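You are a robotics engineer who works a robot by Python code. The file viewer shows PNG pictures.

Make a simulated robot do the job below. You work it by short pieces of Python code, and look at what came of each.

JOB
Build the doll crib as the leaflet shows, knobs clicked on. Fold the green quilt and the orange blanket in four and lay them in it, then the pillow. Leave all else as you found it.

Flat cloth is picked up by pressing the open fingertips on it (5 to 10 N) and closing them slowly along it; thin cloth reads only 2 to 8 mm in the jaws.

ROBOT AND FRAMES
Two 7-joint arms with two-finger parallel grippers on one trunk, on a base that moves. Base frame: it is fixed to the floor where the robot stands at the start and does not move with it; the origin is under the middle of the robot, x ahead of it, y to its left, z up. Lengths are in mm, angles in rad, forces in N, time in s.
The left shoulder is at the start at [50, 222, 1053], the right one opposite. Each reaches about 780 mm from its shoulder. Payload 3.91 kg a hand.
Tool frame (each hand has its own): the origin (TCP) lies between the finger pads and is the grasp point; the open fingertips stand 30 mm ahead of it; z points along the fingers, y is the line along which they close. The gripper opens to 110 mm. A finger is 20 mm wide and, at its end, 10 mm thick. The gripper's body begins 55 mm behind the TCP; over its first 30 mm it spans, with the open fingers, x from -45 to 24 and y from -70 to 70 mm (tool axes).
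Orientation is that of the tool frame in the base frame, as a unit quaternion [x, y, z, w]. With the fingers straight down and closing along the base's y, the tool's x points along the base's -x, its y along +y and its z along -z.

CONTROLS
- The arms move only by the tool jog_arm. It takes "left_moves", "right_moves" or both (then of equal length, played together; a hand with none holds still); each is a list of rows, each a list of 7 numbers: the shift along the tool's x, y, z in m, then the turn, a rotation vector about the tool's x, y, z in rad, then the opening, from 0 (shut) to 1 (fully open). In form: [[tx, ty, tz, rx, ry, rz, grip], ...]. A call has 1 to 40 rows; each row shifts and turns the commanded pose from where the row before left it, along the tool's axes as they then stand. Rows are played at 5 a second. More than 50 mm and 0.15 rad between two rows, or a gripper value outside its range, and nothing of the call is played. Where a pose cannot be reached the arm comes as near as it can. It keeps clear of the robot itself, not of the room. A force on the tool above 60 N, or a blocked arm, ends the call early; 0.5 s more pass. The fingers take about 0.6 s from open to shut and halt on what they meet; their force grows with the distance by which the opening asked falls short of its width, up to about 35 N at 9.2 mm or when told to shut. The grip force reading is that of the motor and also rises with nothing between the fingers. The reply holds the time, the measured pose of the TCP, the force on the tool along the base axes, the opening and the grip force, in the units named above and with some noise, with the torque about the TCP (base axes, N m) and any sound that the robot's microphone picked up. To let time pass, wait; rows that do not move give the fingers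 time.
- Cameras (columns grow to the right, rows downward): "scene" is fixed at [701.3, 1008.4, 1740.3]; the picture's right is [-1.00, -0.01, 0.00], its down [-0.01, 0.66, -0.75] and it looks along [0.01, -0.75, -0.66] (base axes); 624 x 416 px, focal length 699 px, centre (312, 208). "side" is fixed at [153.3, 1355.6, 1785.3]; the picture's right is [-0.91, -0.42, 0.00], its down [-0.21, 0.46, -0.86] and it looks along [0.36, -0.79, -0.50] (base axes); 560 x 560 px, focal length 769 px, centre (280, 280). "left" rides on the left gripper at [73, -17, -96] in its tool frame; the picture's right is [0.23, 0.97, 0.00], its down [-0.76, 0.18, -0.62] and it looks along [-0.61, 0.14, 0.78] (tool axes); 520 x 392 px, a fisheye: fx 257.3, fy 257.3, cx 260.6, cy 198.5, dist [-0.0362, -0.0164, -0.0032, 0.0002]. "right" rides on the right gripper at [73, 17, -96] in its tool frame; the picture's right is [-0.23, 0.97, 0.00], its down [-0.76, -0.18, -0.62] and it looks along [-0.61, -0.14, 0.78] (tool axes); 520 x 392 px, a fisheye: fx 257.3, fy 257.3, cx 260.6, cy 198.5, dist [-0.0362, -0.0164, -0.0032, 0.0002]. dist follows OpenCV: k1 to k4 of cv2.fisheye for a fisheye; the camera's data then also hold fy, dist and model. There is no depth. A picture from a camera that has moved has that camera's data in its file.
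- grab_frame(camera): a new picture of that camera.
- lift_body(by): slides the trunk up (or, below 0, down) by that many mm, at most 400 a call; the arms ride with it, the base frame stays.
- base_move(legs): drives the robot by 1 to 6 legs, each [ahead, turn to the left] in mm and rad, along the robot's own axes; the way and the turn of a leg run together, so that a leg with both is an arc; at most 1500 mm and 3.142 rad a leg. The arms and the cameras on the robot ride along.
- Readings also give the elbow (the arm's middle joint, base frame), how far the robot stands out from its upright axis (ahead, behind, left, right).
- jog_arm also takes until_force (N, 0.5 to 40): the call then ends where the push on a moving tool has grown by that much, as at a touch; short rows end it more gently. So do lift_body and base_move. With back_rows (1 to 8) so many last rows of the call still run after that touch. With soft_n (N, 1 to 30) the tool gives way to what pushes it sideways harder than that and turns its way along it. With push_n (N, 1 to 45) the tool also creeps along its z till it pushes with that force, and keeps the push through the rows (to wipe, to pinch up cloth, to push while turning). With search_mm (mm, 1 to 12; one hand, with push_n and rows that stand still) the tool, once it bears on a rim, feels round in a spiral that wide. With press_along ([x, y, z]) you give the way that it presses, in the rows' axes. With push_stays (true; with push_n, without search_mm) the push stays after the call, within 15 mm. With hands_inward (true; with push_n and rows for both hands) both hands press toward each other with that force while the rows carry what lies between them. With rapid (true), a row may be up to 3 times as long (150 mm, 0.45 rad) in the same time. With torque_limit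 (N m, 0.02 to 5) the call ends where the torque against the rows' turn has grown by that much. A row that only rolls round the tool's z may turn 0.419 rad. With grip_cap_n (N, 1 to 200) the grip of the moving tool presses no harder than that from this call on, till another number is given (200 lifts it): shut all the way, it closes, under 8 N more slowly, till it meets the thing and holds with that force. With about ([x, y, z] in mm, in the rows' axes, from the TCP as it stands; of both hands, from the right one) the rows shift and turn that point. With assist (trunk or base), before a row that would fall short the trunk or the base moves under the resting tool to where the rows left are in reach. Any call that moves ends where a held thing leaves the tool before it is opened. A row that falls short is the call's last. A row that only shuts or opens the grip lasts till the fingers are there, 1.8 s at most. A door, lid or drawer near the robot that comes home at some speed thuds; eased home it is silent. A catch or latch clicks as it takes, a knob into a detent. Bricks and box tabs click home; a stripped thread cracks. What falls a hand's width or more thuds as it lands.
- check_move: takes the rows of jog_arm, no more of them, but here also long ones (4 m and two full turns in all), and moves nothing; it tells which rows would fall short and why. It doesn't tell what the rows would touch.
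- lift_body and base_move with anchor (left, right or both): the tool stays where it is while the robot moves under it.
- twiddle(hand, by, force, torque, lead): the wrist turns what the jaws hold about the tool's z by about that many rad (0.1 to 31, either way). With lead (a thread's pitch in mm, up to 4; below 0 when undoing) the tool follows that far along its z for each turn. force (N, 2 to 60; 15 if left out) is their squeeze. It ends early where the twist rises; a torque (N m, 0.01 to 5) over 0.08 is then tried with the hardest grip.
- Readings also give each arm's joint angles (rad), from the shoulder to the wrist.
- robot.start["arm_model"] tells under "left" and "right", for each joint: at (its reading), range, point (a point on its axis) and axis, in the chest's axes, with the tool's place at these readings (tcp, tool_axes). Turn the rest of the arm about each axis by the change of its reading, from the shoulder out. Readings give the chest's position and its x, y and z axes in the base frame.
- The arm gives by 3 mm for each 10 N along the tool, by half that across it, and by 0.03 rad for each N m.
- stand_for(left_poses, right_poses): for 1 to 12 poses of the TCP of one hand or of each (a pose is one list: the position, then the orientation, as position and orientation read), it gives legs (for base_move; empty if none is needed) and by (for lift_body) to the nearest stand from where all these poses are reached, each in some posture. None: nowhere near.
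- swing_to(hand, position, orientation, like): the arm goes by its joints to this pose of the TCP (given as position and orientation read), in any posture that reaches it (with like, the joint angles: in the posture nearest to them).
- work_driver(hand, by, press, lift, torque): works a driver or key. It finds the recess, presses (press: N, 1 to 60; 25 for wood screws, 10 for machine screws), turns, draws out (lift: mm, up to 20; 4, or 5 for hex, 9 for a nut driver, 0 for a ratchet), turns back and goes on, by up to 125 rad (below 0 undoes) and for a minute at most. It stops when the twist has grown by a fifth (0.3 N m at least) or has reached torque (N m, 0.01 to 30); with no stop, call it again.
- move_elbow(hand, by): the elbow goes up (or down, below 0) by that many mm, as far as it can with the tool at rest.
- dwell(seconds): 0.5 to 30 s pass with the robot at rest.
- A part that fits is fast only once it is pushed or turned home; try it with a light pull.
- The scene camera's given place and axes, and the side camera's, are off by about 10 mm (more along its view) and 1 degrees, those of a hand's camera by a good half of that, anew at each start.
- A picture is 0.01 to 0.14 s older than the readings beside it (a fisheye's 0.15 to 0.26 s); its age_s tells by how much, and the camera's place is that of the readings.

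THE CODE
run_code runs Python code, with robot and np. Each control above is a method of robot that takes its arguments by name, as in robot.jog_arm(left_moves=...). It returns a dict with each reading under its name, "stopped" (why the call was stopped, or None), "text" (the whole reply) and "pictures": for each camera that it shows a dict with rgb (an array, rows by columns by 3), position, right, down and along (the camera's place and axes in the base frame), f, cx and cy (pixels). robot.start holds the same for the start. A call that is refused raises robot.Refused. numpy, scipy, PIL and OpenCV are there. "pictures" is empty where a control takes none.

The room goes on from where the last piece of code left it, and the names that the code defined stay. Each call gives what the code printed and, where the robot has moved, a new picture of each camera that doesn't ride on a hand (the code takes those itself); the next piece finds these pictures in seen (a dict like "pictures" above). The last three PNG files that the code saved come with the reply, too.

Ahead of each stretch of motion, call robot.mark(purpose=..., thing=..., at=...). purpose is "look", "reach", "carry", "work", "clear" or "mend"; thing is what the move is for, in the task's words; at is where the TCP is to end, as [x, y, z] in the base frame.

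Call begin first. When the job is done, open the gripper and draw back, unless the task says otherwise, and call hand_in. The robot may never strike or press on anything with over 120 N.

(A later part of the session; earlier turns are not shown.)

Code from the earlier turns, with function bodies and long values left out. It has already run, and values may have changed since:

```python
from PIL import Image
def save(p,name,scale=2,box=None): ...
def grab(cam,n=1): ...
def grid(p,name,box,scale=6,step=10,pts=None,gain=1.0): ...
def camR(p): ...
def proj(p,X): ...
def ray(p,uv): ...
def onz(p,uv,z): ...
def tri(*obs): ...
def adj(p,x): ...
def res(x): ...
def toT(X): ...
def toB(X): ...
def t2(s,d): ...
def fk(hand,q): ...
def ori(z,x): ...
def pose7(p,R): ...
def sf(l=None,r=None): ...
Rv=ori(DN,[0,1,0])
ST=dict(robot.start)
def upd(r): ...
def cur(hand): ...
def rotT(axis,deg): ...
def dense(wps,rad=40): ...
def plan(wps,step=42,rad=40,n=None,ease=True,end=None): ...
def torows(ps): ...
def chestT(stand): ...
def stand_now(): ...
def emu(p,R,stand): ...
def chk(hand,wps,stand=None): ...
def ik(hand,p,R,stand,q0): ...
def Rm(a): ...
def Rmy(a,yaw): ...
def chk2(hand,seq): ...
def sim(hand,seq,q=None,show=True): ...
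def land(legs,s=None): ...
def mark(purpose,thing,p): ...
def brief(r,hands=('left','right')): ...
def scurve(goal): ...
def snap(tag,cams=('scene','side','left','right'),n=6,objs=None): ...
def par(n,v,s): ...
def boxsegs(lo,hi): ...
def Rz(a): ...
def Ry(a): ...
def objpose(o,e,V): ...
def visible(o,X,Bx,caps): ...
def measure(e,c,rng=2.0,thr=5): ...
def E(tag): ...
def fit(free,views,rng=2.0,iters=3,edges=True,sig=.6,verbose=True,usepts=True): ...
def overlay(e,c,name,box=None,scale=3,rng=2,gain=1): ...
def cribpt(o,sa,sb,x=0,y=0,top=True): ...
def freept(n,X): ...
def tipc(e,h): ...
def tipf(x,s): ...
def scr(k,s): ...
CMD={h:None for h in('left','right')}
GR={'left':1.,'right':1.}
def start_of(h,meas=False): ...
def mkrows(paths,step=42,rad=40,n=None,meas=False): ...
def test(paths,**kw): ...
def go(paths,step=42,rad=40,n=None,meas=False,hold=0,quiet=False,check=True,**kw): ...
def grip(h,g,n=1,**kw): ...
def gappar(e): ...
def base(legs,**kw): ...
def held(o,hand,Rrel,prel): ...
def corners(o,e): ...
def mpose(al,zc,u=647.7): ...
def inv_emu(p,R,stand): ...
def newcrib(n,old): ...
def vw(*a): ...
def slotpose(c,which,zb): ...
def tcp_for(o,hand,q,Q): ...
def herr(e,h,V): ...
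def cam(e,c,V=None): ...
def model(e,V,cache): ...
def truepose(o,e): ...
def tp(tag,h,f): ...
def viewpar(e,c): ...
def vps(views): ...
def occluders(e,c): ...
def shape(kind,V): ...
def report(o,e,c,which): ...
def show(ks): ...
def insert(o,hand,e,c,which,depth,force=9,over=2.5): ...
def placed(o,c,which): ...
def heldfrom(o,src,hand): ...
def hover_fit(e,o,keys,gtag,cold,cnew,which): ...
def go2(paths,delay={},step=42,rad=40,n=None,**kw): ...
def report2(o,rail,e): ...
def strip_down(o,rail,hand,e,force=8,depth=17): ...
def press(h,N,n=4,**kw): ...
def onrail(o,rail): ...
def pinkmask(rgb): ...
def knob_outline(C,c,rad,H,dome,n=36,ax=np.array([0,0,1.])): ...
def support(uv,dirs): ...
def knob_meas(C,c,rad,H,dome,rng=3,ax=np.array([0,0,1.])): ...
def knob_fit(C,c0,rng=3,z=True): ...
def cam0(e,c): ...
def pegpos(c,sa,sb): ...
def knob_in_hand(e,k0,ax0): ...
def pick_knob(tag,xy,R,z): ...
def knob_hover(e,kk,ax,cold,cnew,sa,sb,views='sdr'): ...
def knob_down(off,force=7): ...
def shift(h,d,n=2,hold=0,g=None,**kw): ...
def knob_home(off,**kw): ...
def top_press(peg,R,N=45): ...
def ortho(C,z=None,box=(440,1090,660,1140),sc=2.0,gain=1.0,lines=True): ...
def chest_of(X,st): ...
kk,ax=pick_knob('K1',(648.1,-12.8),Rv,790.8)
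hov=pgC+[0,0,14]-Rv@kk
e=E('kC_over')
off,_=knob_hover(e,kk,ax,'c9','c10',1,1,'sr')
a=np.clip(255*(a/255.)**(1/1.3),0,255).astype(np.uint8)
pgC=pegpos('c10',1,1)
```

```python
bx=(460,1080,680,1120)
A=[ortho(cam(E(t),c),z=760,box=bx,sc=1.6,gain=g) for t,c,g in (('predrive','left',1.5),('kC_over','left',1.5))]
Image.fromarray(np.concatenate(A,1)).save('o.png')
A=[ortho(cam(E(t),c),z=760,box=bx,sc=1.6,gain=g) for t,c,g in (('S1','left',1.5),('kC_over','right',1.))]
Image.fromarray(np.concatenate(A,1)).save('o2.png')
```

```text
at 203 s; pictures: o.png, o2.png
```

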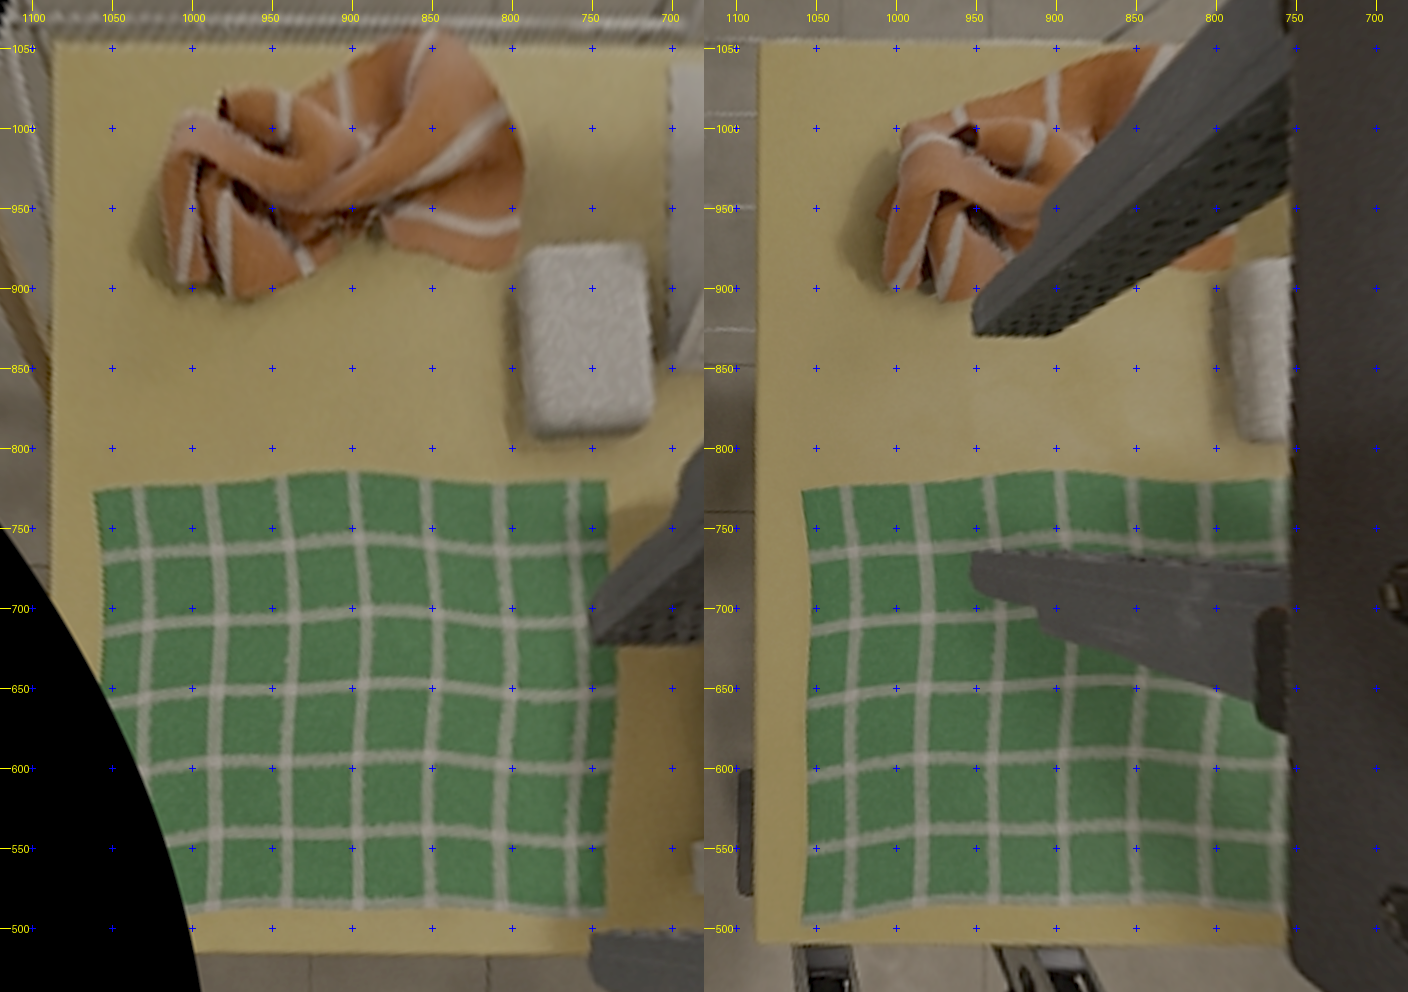

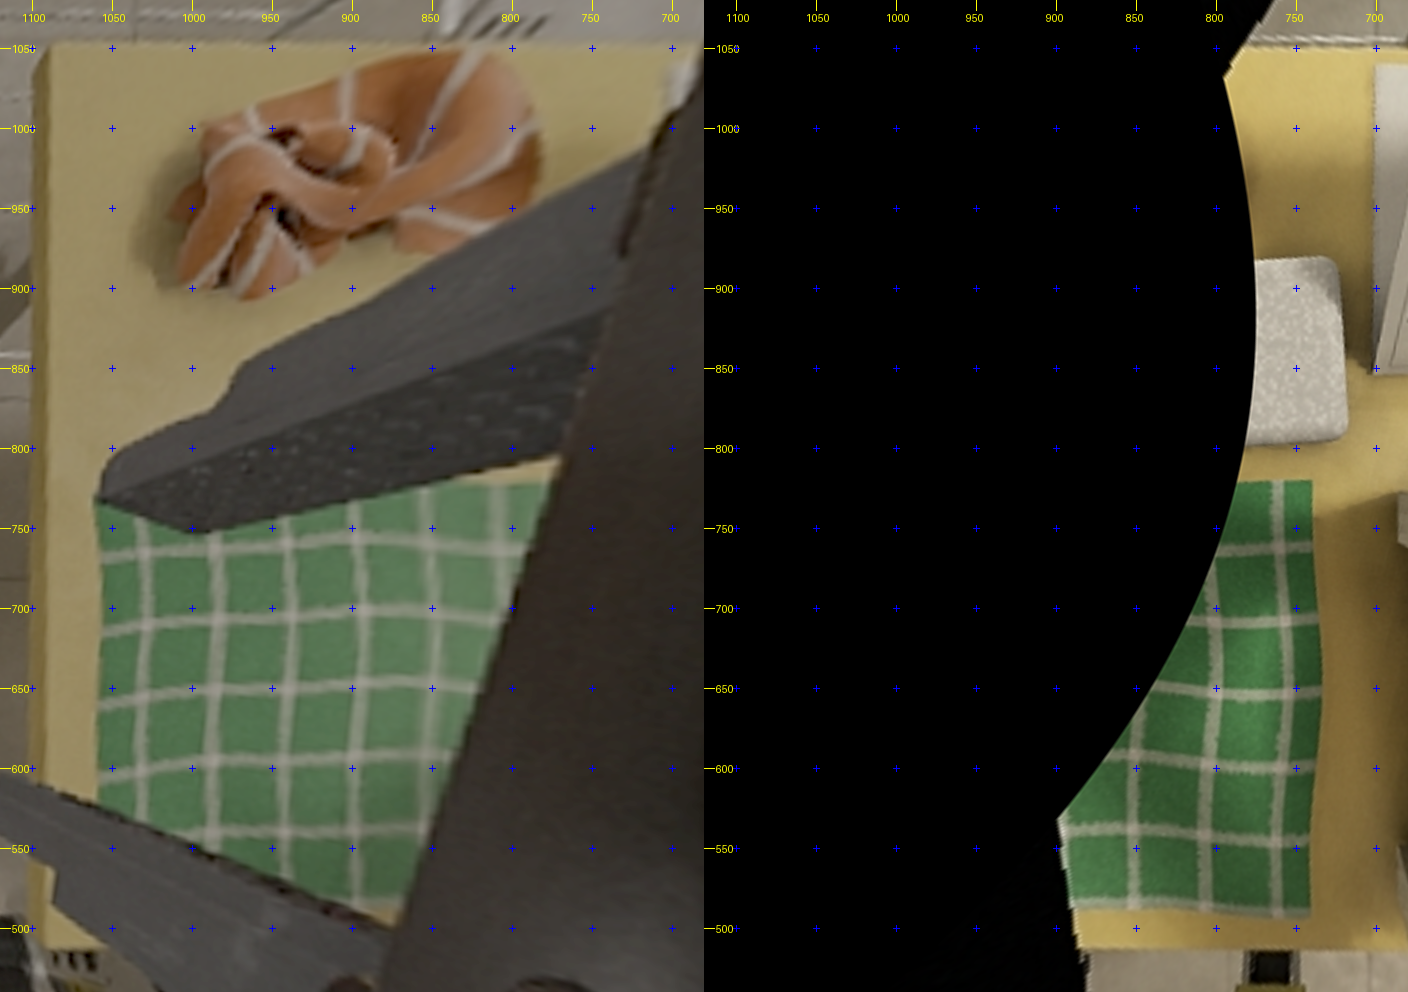

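```python
pc,Rc=cur('right');CMD['right']=(pc-[0,0,19],Rv);CMD['left']=None
print('elbow',toT(ST['right_elbow']))
G0=0.325
PR=np.array([751,758.5,802.]);PL=np.array([748,1041,802.])
print(chk('right',[((755,758,950),Rv),(PR,Rv),((640,758,870),Rv),((549,758,797),Rv),((480,758,800),Rv),((480,758,900),Rv)]))
print(chk('left',[(PL,Rv),((640,1041,870),Rv),((547,1041,797),Rv),((480,1041,800),Rv),((480,1041,900),Rv)]))
mark('reach','green quilt',PR)
r=go({'right':[(pc+[0,5,22],Rv,0.05),((754,762,985),Rv,0.2),((752,761,880),Rv,G0)],'left':[((750,1040,880),Rv,G0)]},step=38,grip_cap_n=200)
print('elbow',toT(ST['right_elbow']))
snap('q1_pre');e=E('q1_pre')
def hands(e,name='h.png',gl=1.4,gr=1.0,sc=1.75):
    a=np.concatenate([np.clip(255*(e['pics'][c]['rgb']/255.)**(1/g),0,255).astype(np.uint8) for c,g in(('left',gl),('right',gr))],1)
    Image.fromarray(a).resize((int(1040*sc),int(392*sc)),Image.BICUBIC).save(name)
hands(e)
```

```text
elbow [ 510.26  526.22 1192.  ]
every row is in reach
every row is in reach
t 205.2 stopped: None
  right [752.4 761.1 874.9] z [-0.006, -0.006, -1.0] x [0.003, 1.0, -0.006] F [-0.  -0.8  1.2] M [0.05 0.15 0.15] gap 34.3 0.0 q [1.545, 0.346, -1.855, 1.122, -1.461, 1.306, -0.813]
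  left [ 752.1 1039.2  878.7] z [-0.001, 0.006, -1.0] x [0.002, 1.0, 0.006] F [0.8 0.7 3.2] M [-0.06  0.16  0.16] gap 35.3 0.1 q [1.459, 0.433, -1.676, 1.182, 1.531, -1.398, -0.806]
  > left joints allow a turn about the tool's z of: [2.094, -3.84]
  > right joints allow a turn about the tool's z of: [3.84, -2.094]
elbow [ 537.75  585.99 1141.  ]
at 205 s; pictures: scene, side, h.png
```

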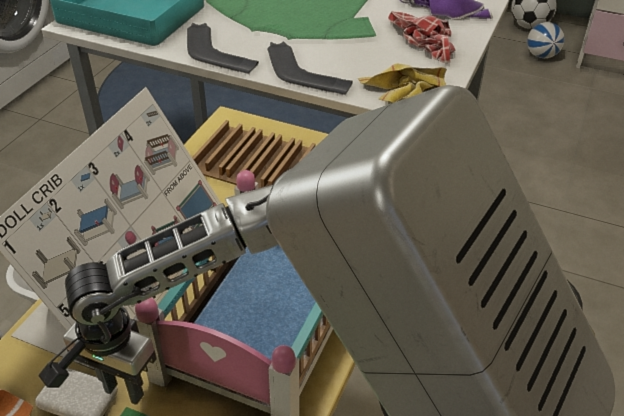

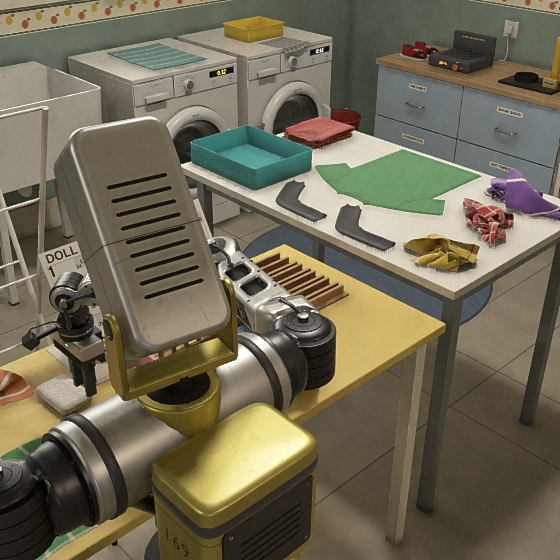

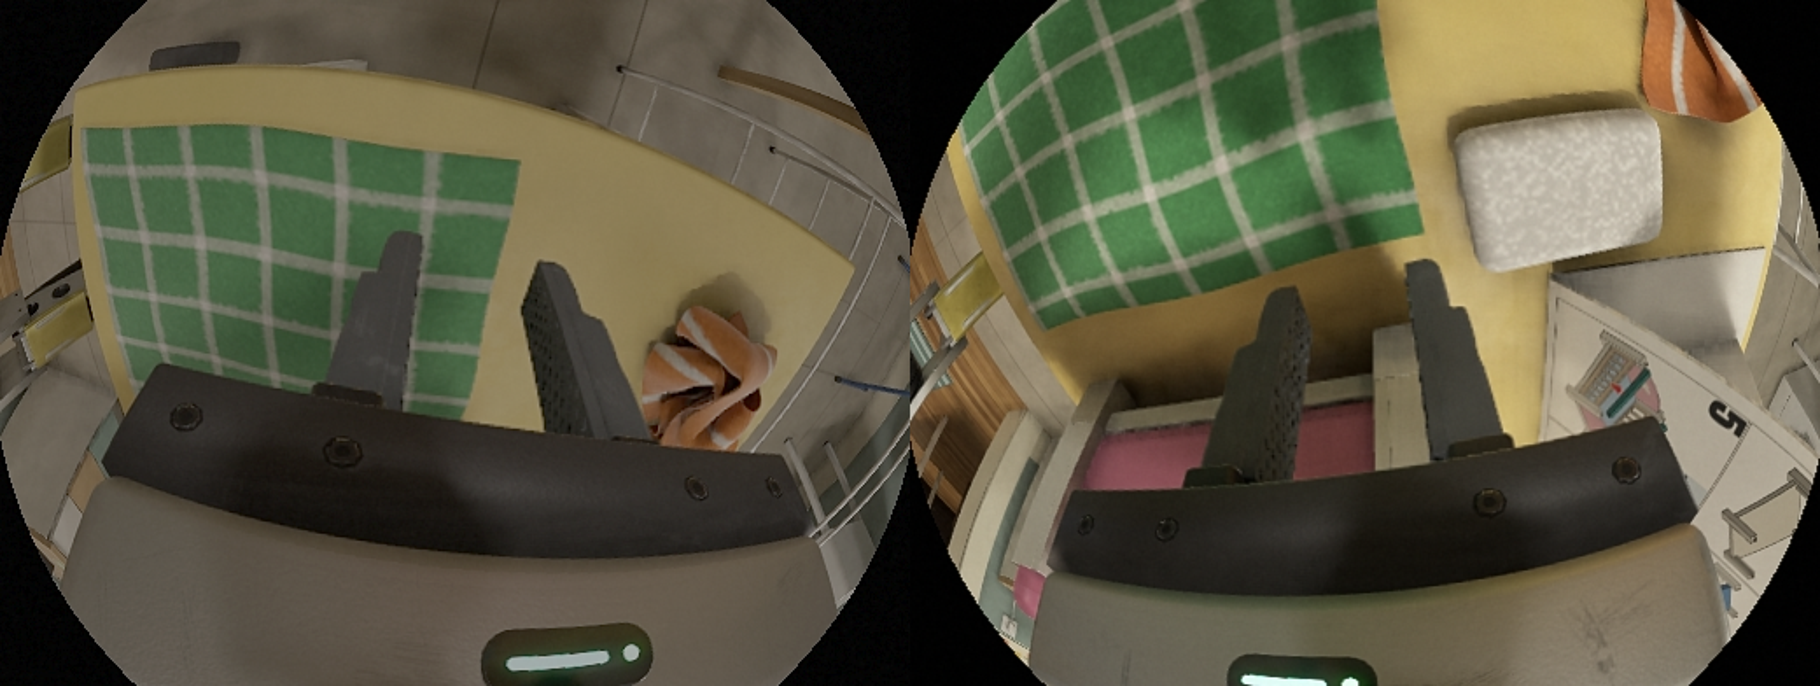

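```python
for c,bx in (('left',(700,820,990,1090)),('right',(700,820,710,810))):
    C=cam(e,c)
print(onz(cam(e,'left'),(519/1.75-.2,161/1.75-.2),760),onz(cam(e,'right'),((1423-910)/1.75-.2,235/1.75-.2),760))
PR=np.array([751,758.5,796.]);PL=np.array([747.5,1041,796.])
r=go({'right':[(PR,Rv)],'left':[(PL,Rv)]},step=30,meas=True)
r=upd(robot.jog_arm(left_moves=[[0,0,0,0,0,0,G0]]*4,right_moves=[[0,0,0,0,0,0,G0]]*4,push_n=7));CMD['left']=CMD['right']=None;brief(r)
snap('q1_touch');hands(E('q1_touch'))
```

```text
[ 772.09 1060.6   760.  ] [779.92 738.44 760.  ]
t 206.5 stopped: None
  right [750.4 758.7 795.7] z [-0.003, 0.007, -1.0] x [0.002, 1.0, 0.007] F [-0.9 -0.6  0.4] M [ 0.13 -0.15  0.06] gap 34.3 0.1 q [1.391, 0.297, -1.881, 0.998, -1.513, 1.171, -0.862]
  left [ 747.7 1041.4  795.9] z [0.0, 0.0, -1.0] x [0.005, 1.0, 0.0] F [-0.2  0.9  3. ] M [-0.08 -0.04  0.23] gap 35.3 0.2 q [1.302, 0.391, -1.693, 1.072, 1.454, -1.258, -0.848]
  > left joints allow a turn about the tool's z of: [2.094, -3.84]
  > right joints allow a turn about the tool's z of: [3.84, -2.094]
t 207.8 stopped: None
  left [ 747.2 1041.4  792. ] z [0.002, -0.001, -1.0] x [0.005, 1.0, -0.001] F [-0.9  1.2  3.5] M [-0.09 -0.12  0.15] gap 35.3 0.0 q [1.295, 0.386, -1.693, 1.063, 1.45, -1.251, -0.852]
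  right [750.7 758.8 791.5] z [0.002, 0.006, -1.0] x [0.0, 1.0, 0.006] F [0.1 0.  6.6] M [-0.11  0.14  0.16] gap 34.3 0.1 q [1.382, 0.293, -1.883, 0.991, -1.518, 1.161, -0.867]
  > left joints allow a turn about the tool's z of: [2.094, -3.84]
  > right joints allow a turn about the tool's z of: [3.84, -2.094]
at 208 s; pictures: scene, side, h.png
```

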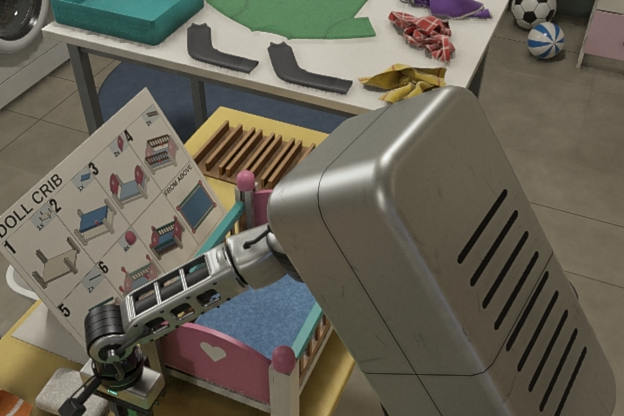

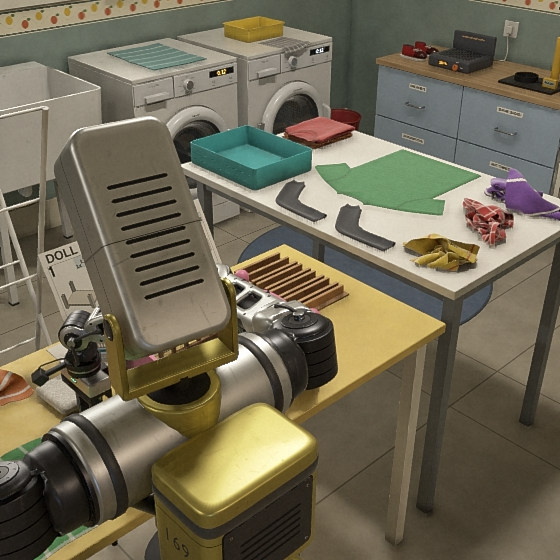

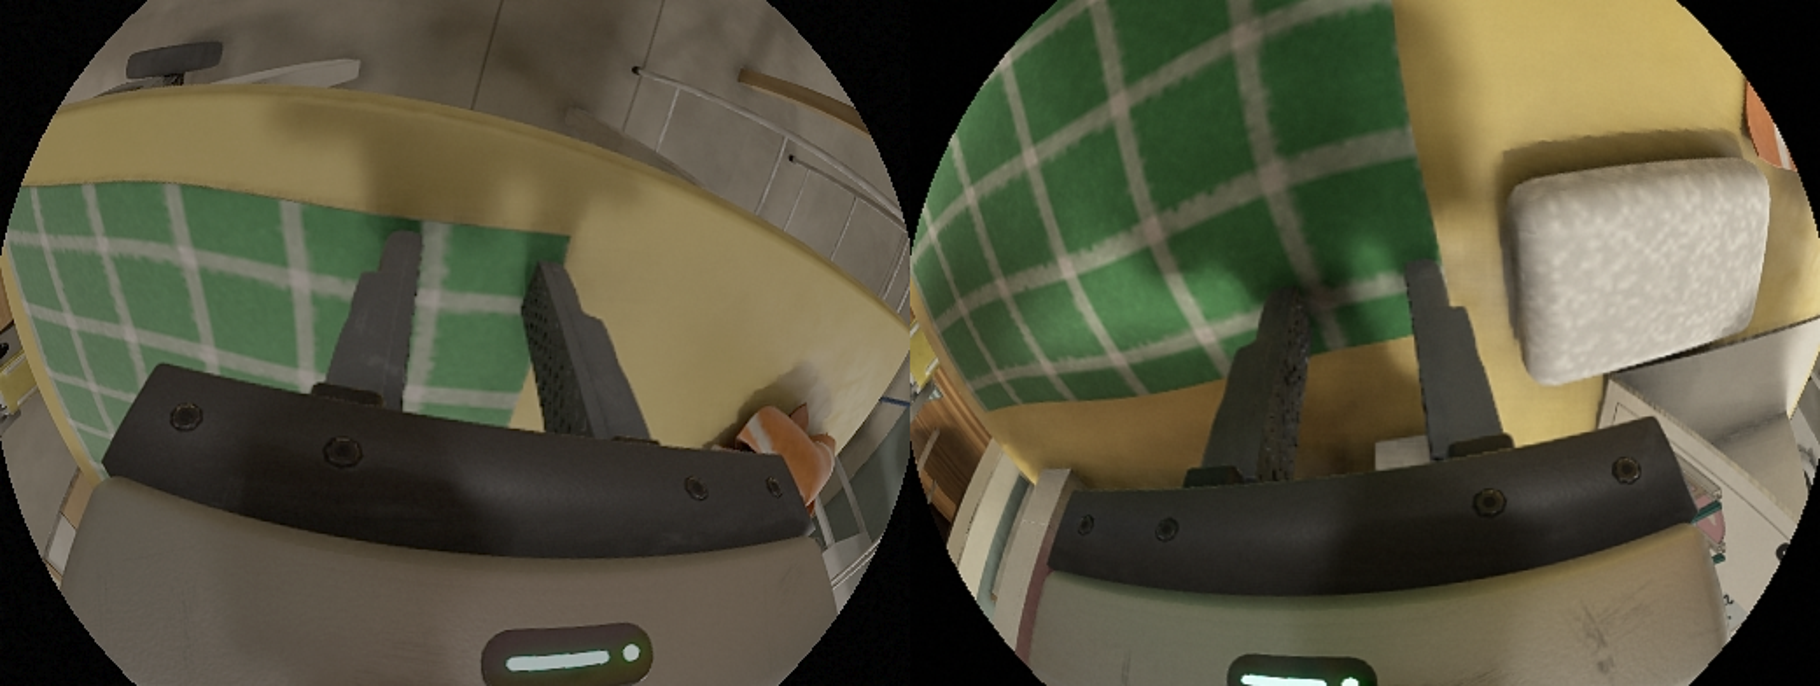

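```python
r=upd(robot.jog_arm(left_moves=[[0,0,0,0,0,0,G0]]*5,right_moves=[[0,0,0,0,0,0,G0]]*5,push_n=9.5));CMD['left']=CMD['right']=None;brief(r)
print(r['left_mean force'],r['right_mean force'])
```

```text
t 208.9 stopped: None
  left [ 747.4 1041.1  791.7] z [0.002, -0.001, -1.0] x [0.002, 1.0, -0.001] F [-2.3  1.4 11.3] M [0.02 0.04 0.1 ] gap 35.3 1.0 q [1.293, 0.382, -1.691, 1.056, 1.45, -1.25, -0.855]
  right [750.7 758.8 791.5] z [0.004, 0.007, -1.0] x [0.0, 1.0, 0.007] F [0.5 0.  7.9] M [-0.07  0.26  0.16] gap 34.3 0.0 q [1.381, 0.291, -1.881, 0.984, -1.518, 1.161, -0.871]
  > left joints allow a turn about the tool's z of: [2.094, -3.84]
  > right joints allow a turn about the tool's z of: [3.84, -2.094]
[-0.59, 1.71, 7.44] [-0.22, -0.11, 8.42]
at 209 s; pictures: scene, side
```

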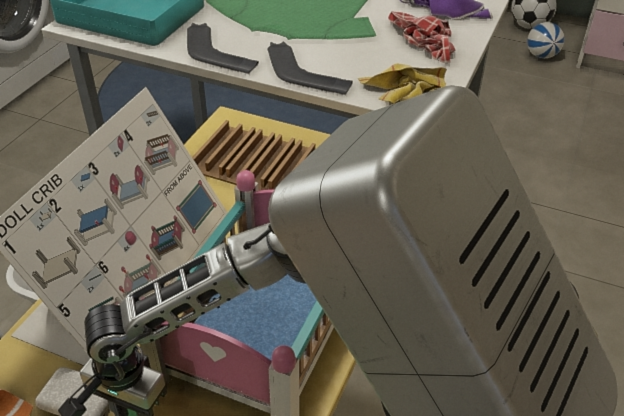

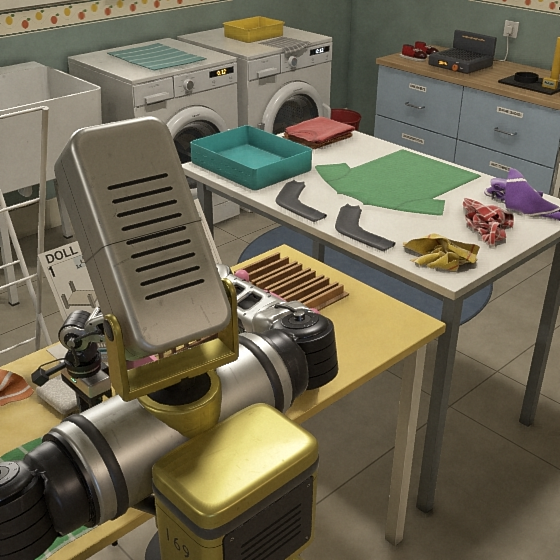

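```python
mark('work','green quilt',(737,758.5,792))
def pinch_rows(g0,n=8,dy=0.):
    gs=np.linspace(g0,0,n+1)[1:]
    rows=[[0,dy/(n-1)/1000 if i<n-1 else 0,0,0,0,0,float(g)] for i,g in enumerate(gs)]
    return rows+[[0,0,0,0,0,0,0]]*2
rows=pinch_rows(G0,8,-14)
r=upd(robot.jog_arm(left_moves=rows,right_moves=rows,push_n=9));GR['left']=GR['right']=0;brief(r)
snap('q1_pinch');hands(E('q1_pinch'))
```

```text
t 215.9 stopped: None
  left [ 734.4 1040.7  791.7] z [0.002, -0.008, -1.0] x [-0.001, 1.0, -0.008] F [2.6 1.1 9.9] M [ 0.14  0.22 -0.08] gap 2.4 35.0 q [1.29, 0.426, -1.693, 1.148, 1.433, -1.246, -0.799]
  right [738.6 759.2 791.6] z [0.007, 0.003, -1.0] x [0.003, 1.0, 0.003] F [ 2.5 -0.6  7.6] M [ 0.21  0.12 -0.01] gap 2.9 4.6 q [1.393, 0.33, -1.895, 1.082, -1.546, 1.148, -0.805]
  > left joints allow a turn about the tool's z of: [2.094, -3.84]
  > right joints allow a turn about the tool's z of: [3.84, -2.094]
at 216 s; pictures: scene, side, h.png
```

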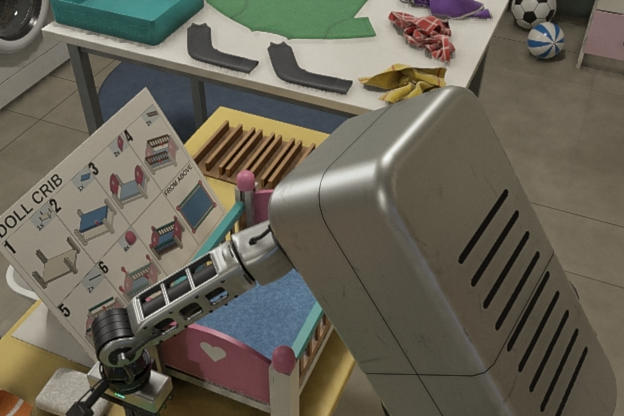

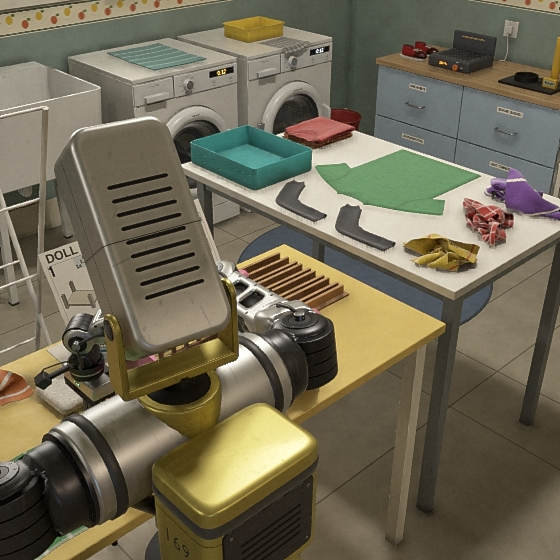

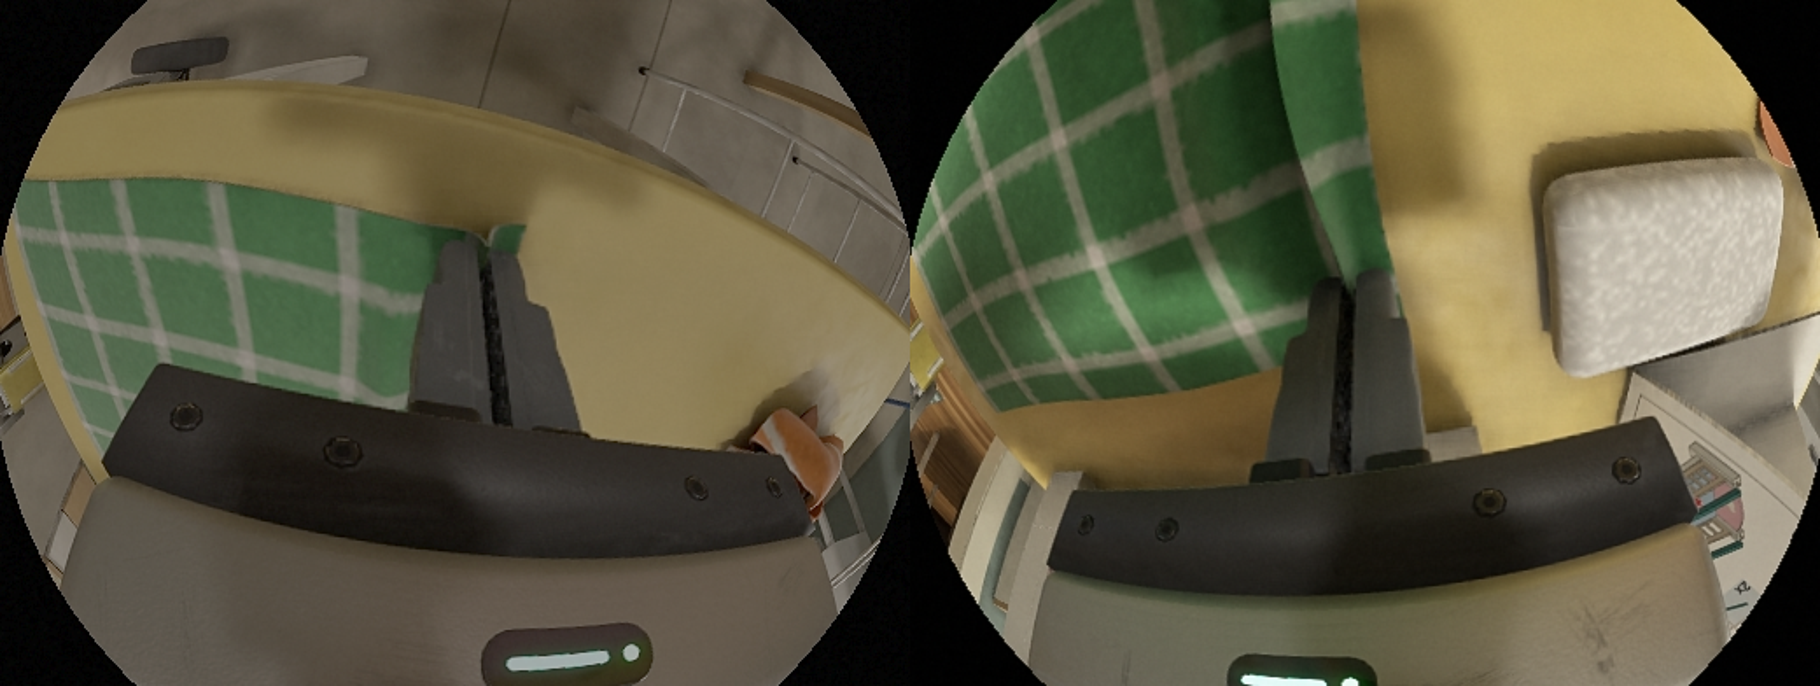

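```python
e=E('q1_pinch')
grid(e['pics']['left'],'a.png',(220,90,340,200),7,gain=1.5)
grid(e['pics']['right'],'b.png',(180,60,320,200),6)
r=upd(robot.dwell(seconds=0.5));brief(r)
```

```text
t 216.4 stopped: None
  left [ 734.4 1040.7  791.7] z [0.002, -0.008, -1.0] x [-0.001, 1.0, -0.008] F [2.8 0.9 9. ] M [ 0.14  0.24 -0.07] gap 2.4 34.9 q [1.29, 0.426, -1.693, 1.148, 1.433, -1.246, -0.799]
  right [738.6 759.2 791.6] z [0.007, 0.003, -1.0] x [0.003, 1.0, 0.003] F [ 2.2 -0.5  7.7] M [0.22 0.1  0.02] gap 2.9 4.0 q [1.393, 0.33, -1.895, 1.082, -1.546, 1.148, -0.805]
at 216 s; pictures: scene, side, a.png, b.png
```

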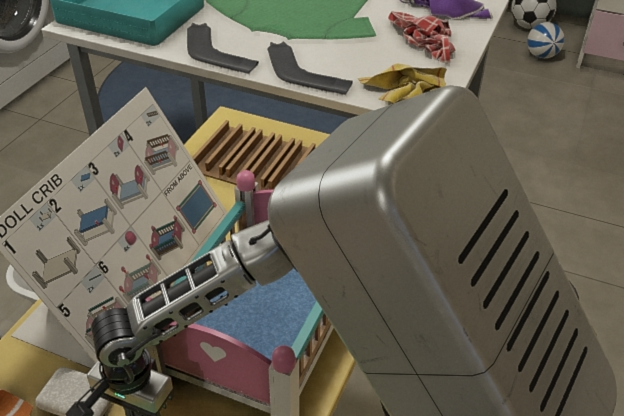

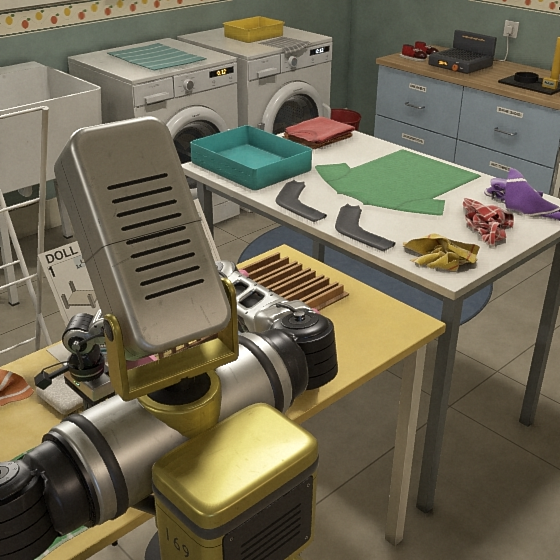

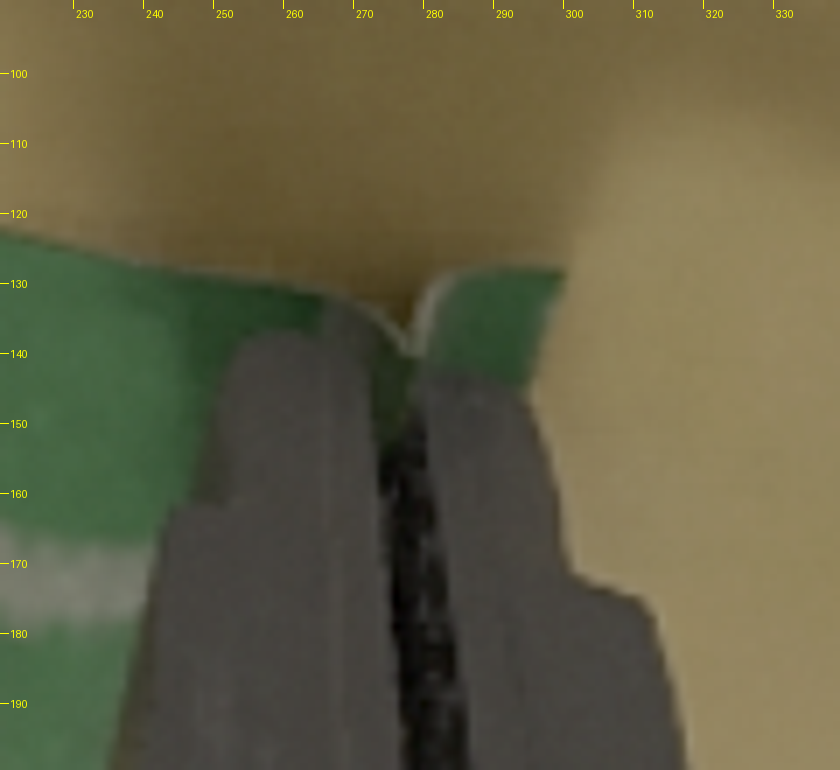

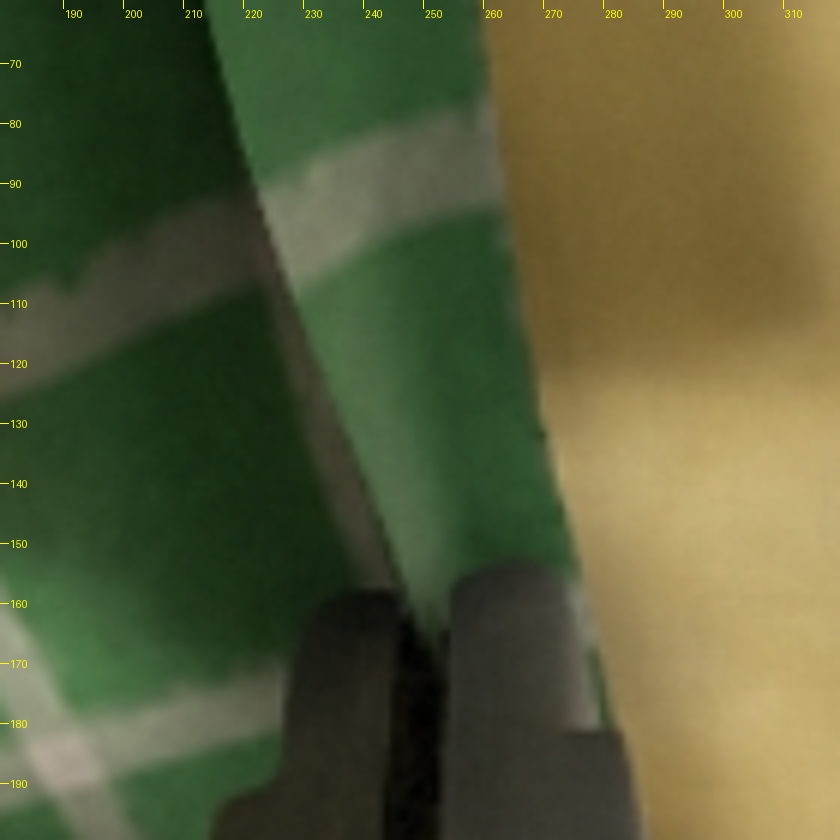

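```python
r=grip('right',0,1,grip_cap_n=30)
```

```text
t 216.9 stopped: None
  right [738.6 759.2 791.6] z [0.007, 0.003, -1.0] x [0.003, 1.0, 0.003] F [ 1.6 -0.4  7.7] M [ 0.25  0.02 -0.03] gap 2.4 34.6 q [1.393, 0.328, -1.895, 1.082, -1.546, 1.15, -0.803]
  > right joints allow a turn about the tool's z of: [3.84, -2.094]
at 217 s; pictures: scene, side
```

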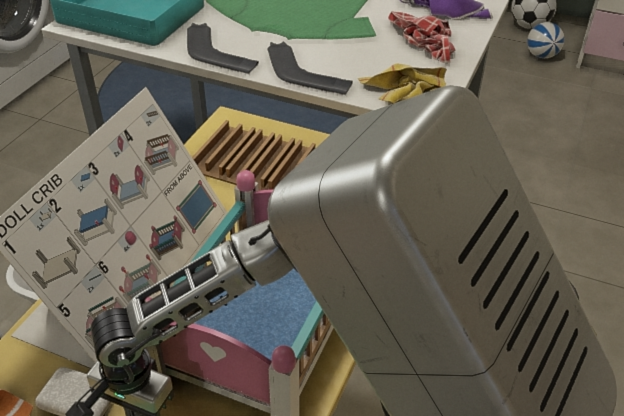

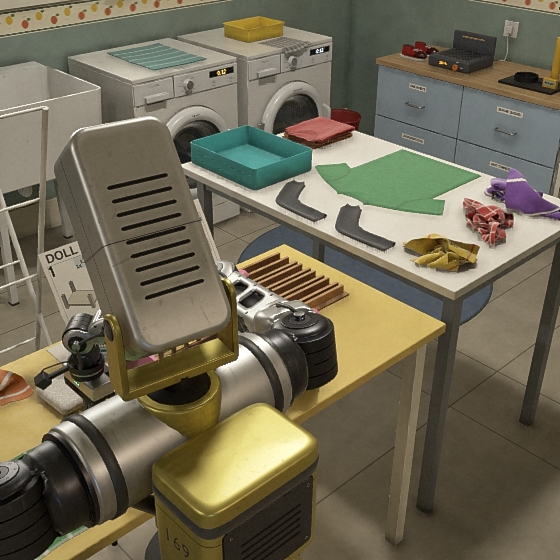

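```python
def arc(p0,p1,H,R=None,bulge=0.0):
    "fold path from p0 to p1 (TCP), apex H over the line"
    p0=np.array(p0,float);p1=np.array(p1,float)
    T=[(.04,.26),(.2,.69),(.375,.965),(.53,1.),(.69,.76),(.86,.36),(.98,.05),(1,0)]
    return [p0+(p1-p0)*t+[0,0,H*h] for t,h in T]
for h in('left','right'): p,R=cur(h);CMD[h]=(p-[0,0,3],R)
pr=cur('right')[0];pl=cur('left')[0]
ER=np.array([553,760,801.]);EL=np.array([550,1040,801.])
mark('work','green quilt',ER)
r=go({'right':[(p,Rv) for p in arc(pr,ER,72)],'left':[(p,Rv) for p in arc(pl,EL,72)]},step=19,hold=1)
snap('q1_over');e=E('q1_over');hands(e)
```

```text
t 220.3 stopped: None
  right [550.8 758.7 800.7] z [-0.006, 0.006, -1.0] x [-0.007, 1.0, 0.006] F [-0.7 -0.1  2.1] M [ 0.12 -0.05  0.06] gap 2.4 35.0 q [1.449, 0.646, -2.03, 1.986, -1.892, 1.127, -0.154]
  left [ 549.2 1039.9  801.6] z [-0.003, 0.009, -1.0] x [0.0, 1.0, 0.009] F [-0.2 -0.6  3. ] M [ 0.17 -0.06  0.08] gap 2.4 35.3 q [1.253, 0.75, -1.801, 2.019, 1.154, -1.293, -0.202]
  > left joints allow a turn about the tool's z of: [2.967, -3.316]
  > right joints allow a turn about the tool's z of: [3.316, -2.967]
at 220 s; pictures: scene, side, h.png
```

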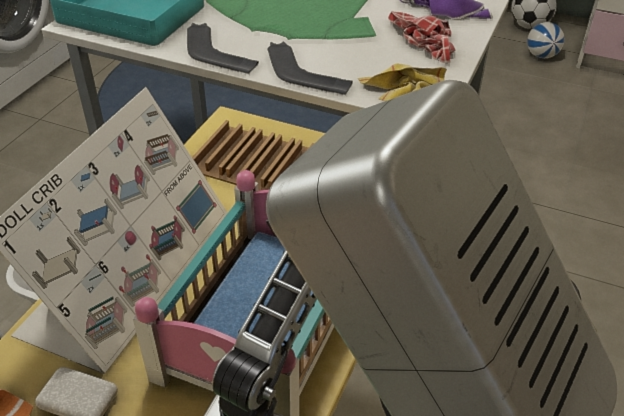

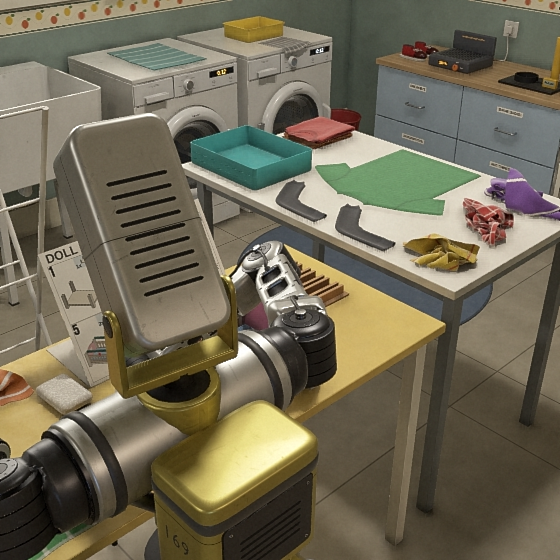

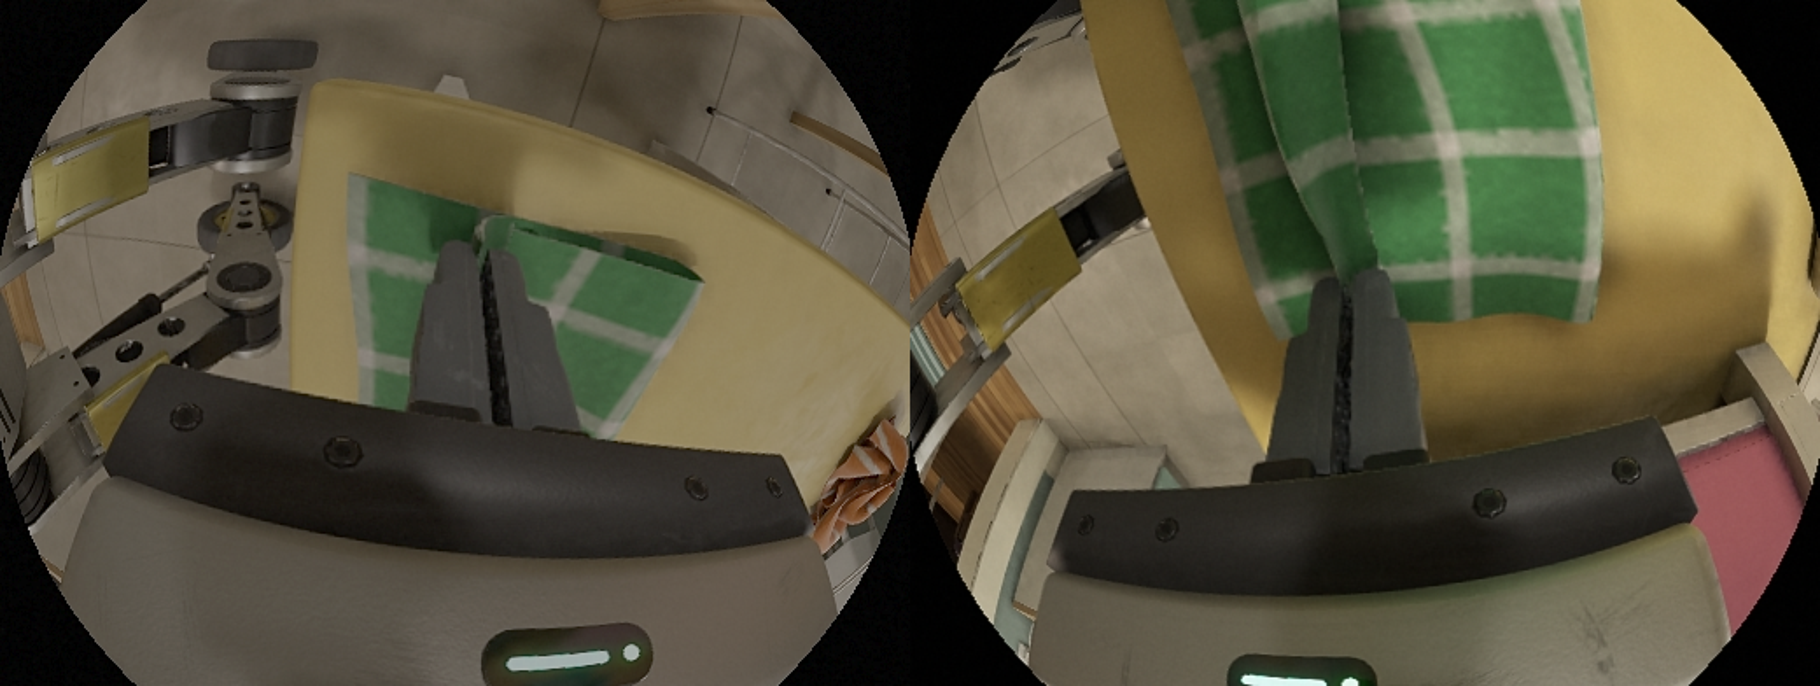

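```python
A=[ortho(cam(e,'left'),z=762,box=(470,700,950,1100),sc=4,gain=1.5),ortho(cam(e,'right'),z=762,box=(470,700,710,860),sc=4)]
Image.fromarray(np.concatenate(A,1)).save('o.png')
```

```text
at 220 s; pictures: o.png
```

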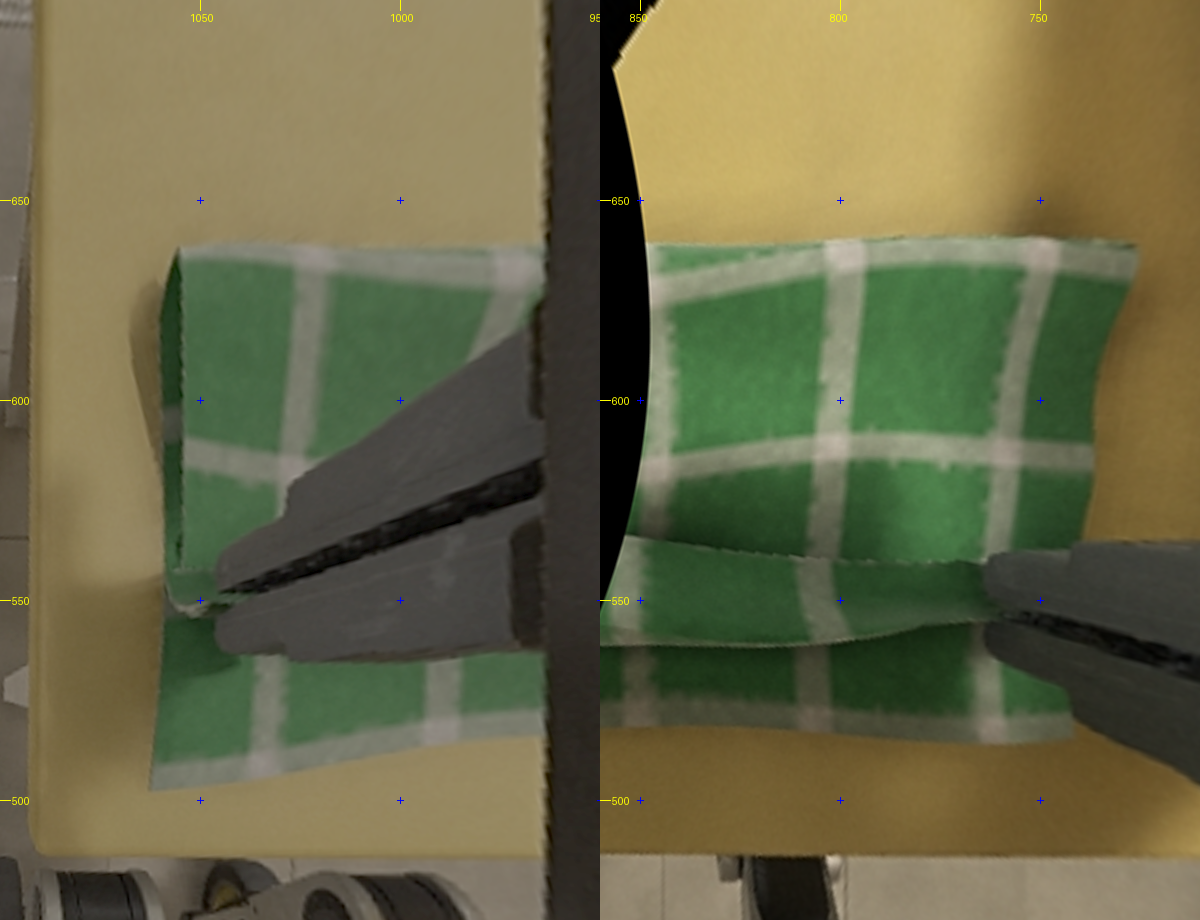

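```python
mark('clear','green quilt',(505,759,801))
rows=[[0,-.002,0,0,0,0,.14],[0,-.009,0,0,0,0,.25],[0,-.011,0,0,0,0,.33],[0,-.012,0,0,0,0,.33],[0,-.012,0,0,0,0,.33]]
r=upd(robot.jog_arm(left_moves=rows,right_moves=rows));GR['left']=GR['right']=.33;CMD['left']=CMD['right']=None;brief(r)
snap('q1_open');e=E('q1_open');hands(e)
```

```text
t 221.7 stopped: None
  left [ 503.6 1040.4  801.8] z [-0.002, 0.008, -1.0] x [0.0, 1.0, 0.008] F [2.2 0.2 3. ] M [0.21 0.28 0.07] gap 36.2 0.2 q [1.213, 0.792, -1.829, 2.176, 1.059, -1.323, -0.075]
  right [505.5 758.3 800.2] z [-0.003, 0.002, -1.0] x [-0.007, 1.0, 0.002] F [ 0.  -1.1 -0.2] M [0.26 0.15 0.06] gap 36.2 0.1 q [1.421, 0.677, -2.058, 2.142, -2.009, 1.162, -0.002]
  > left joints allow a turn about the tool's z of: [3.142, -3.665]
  > right joints allow a turn about the tool's z of: [3.142, -3.142]
at 222 s; pictures: scene, side, h.png
```

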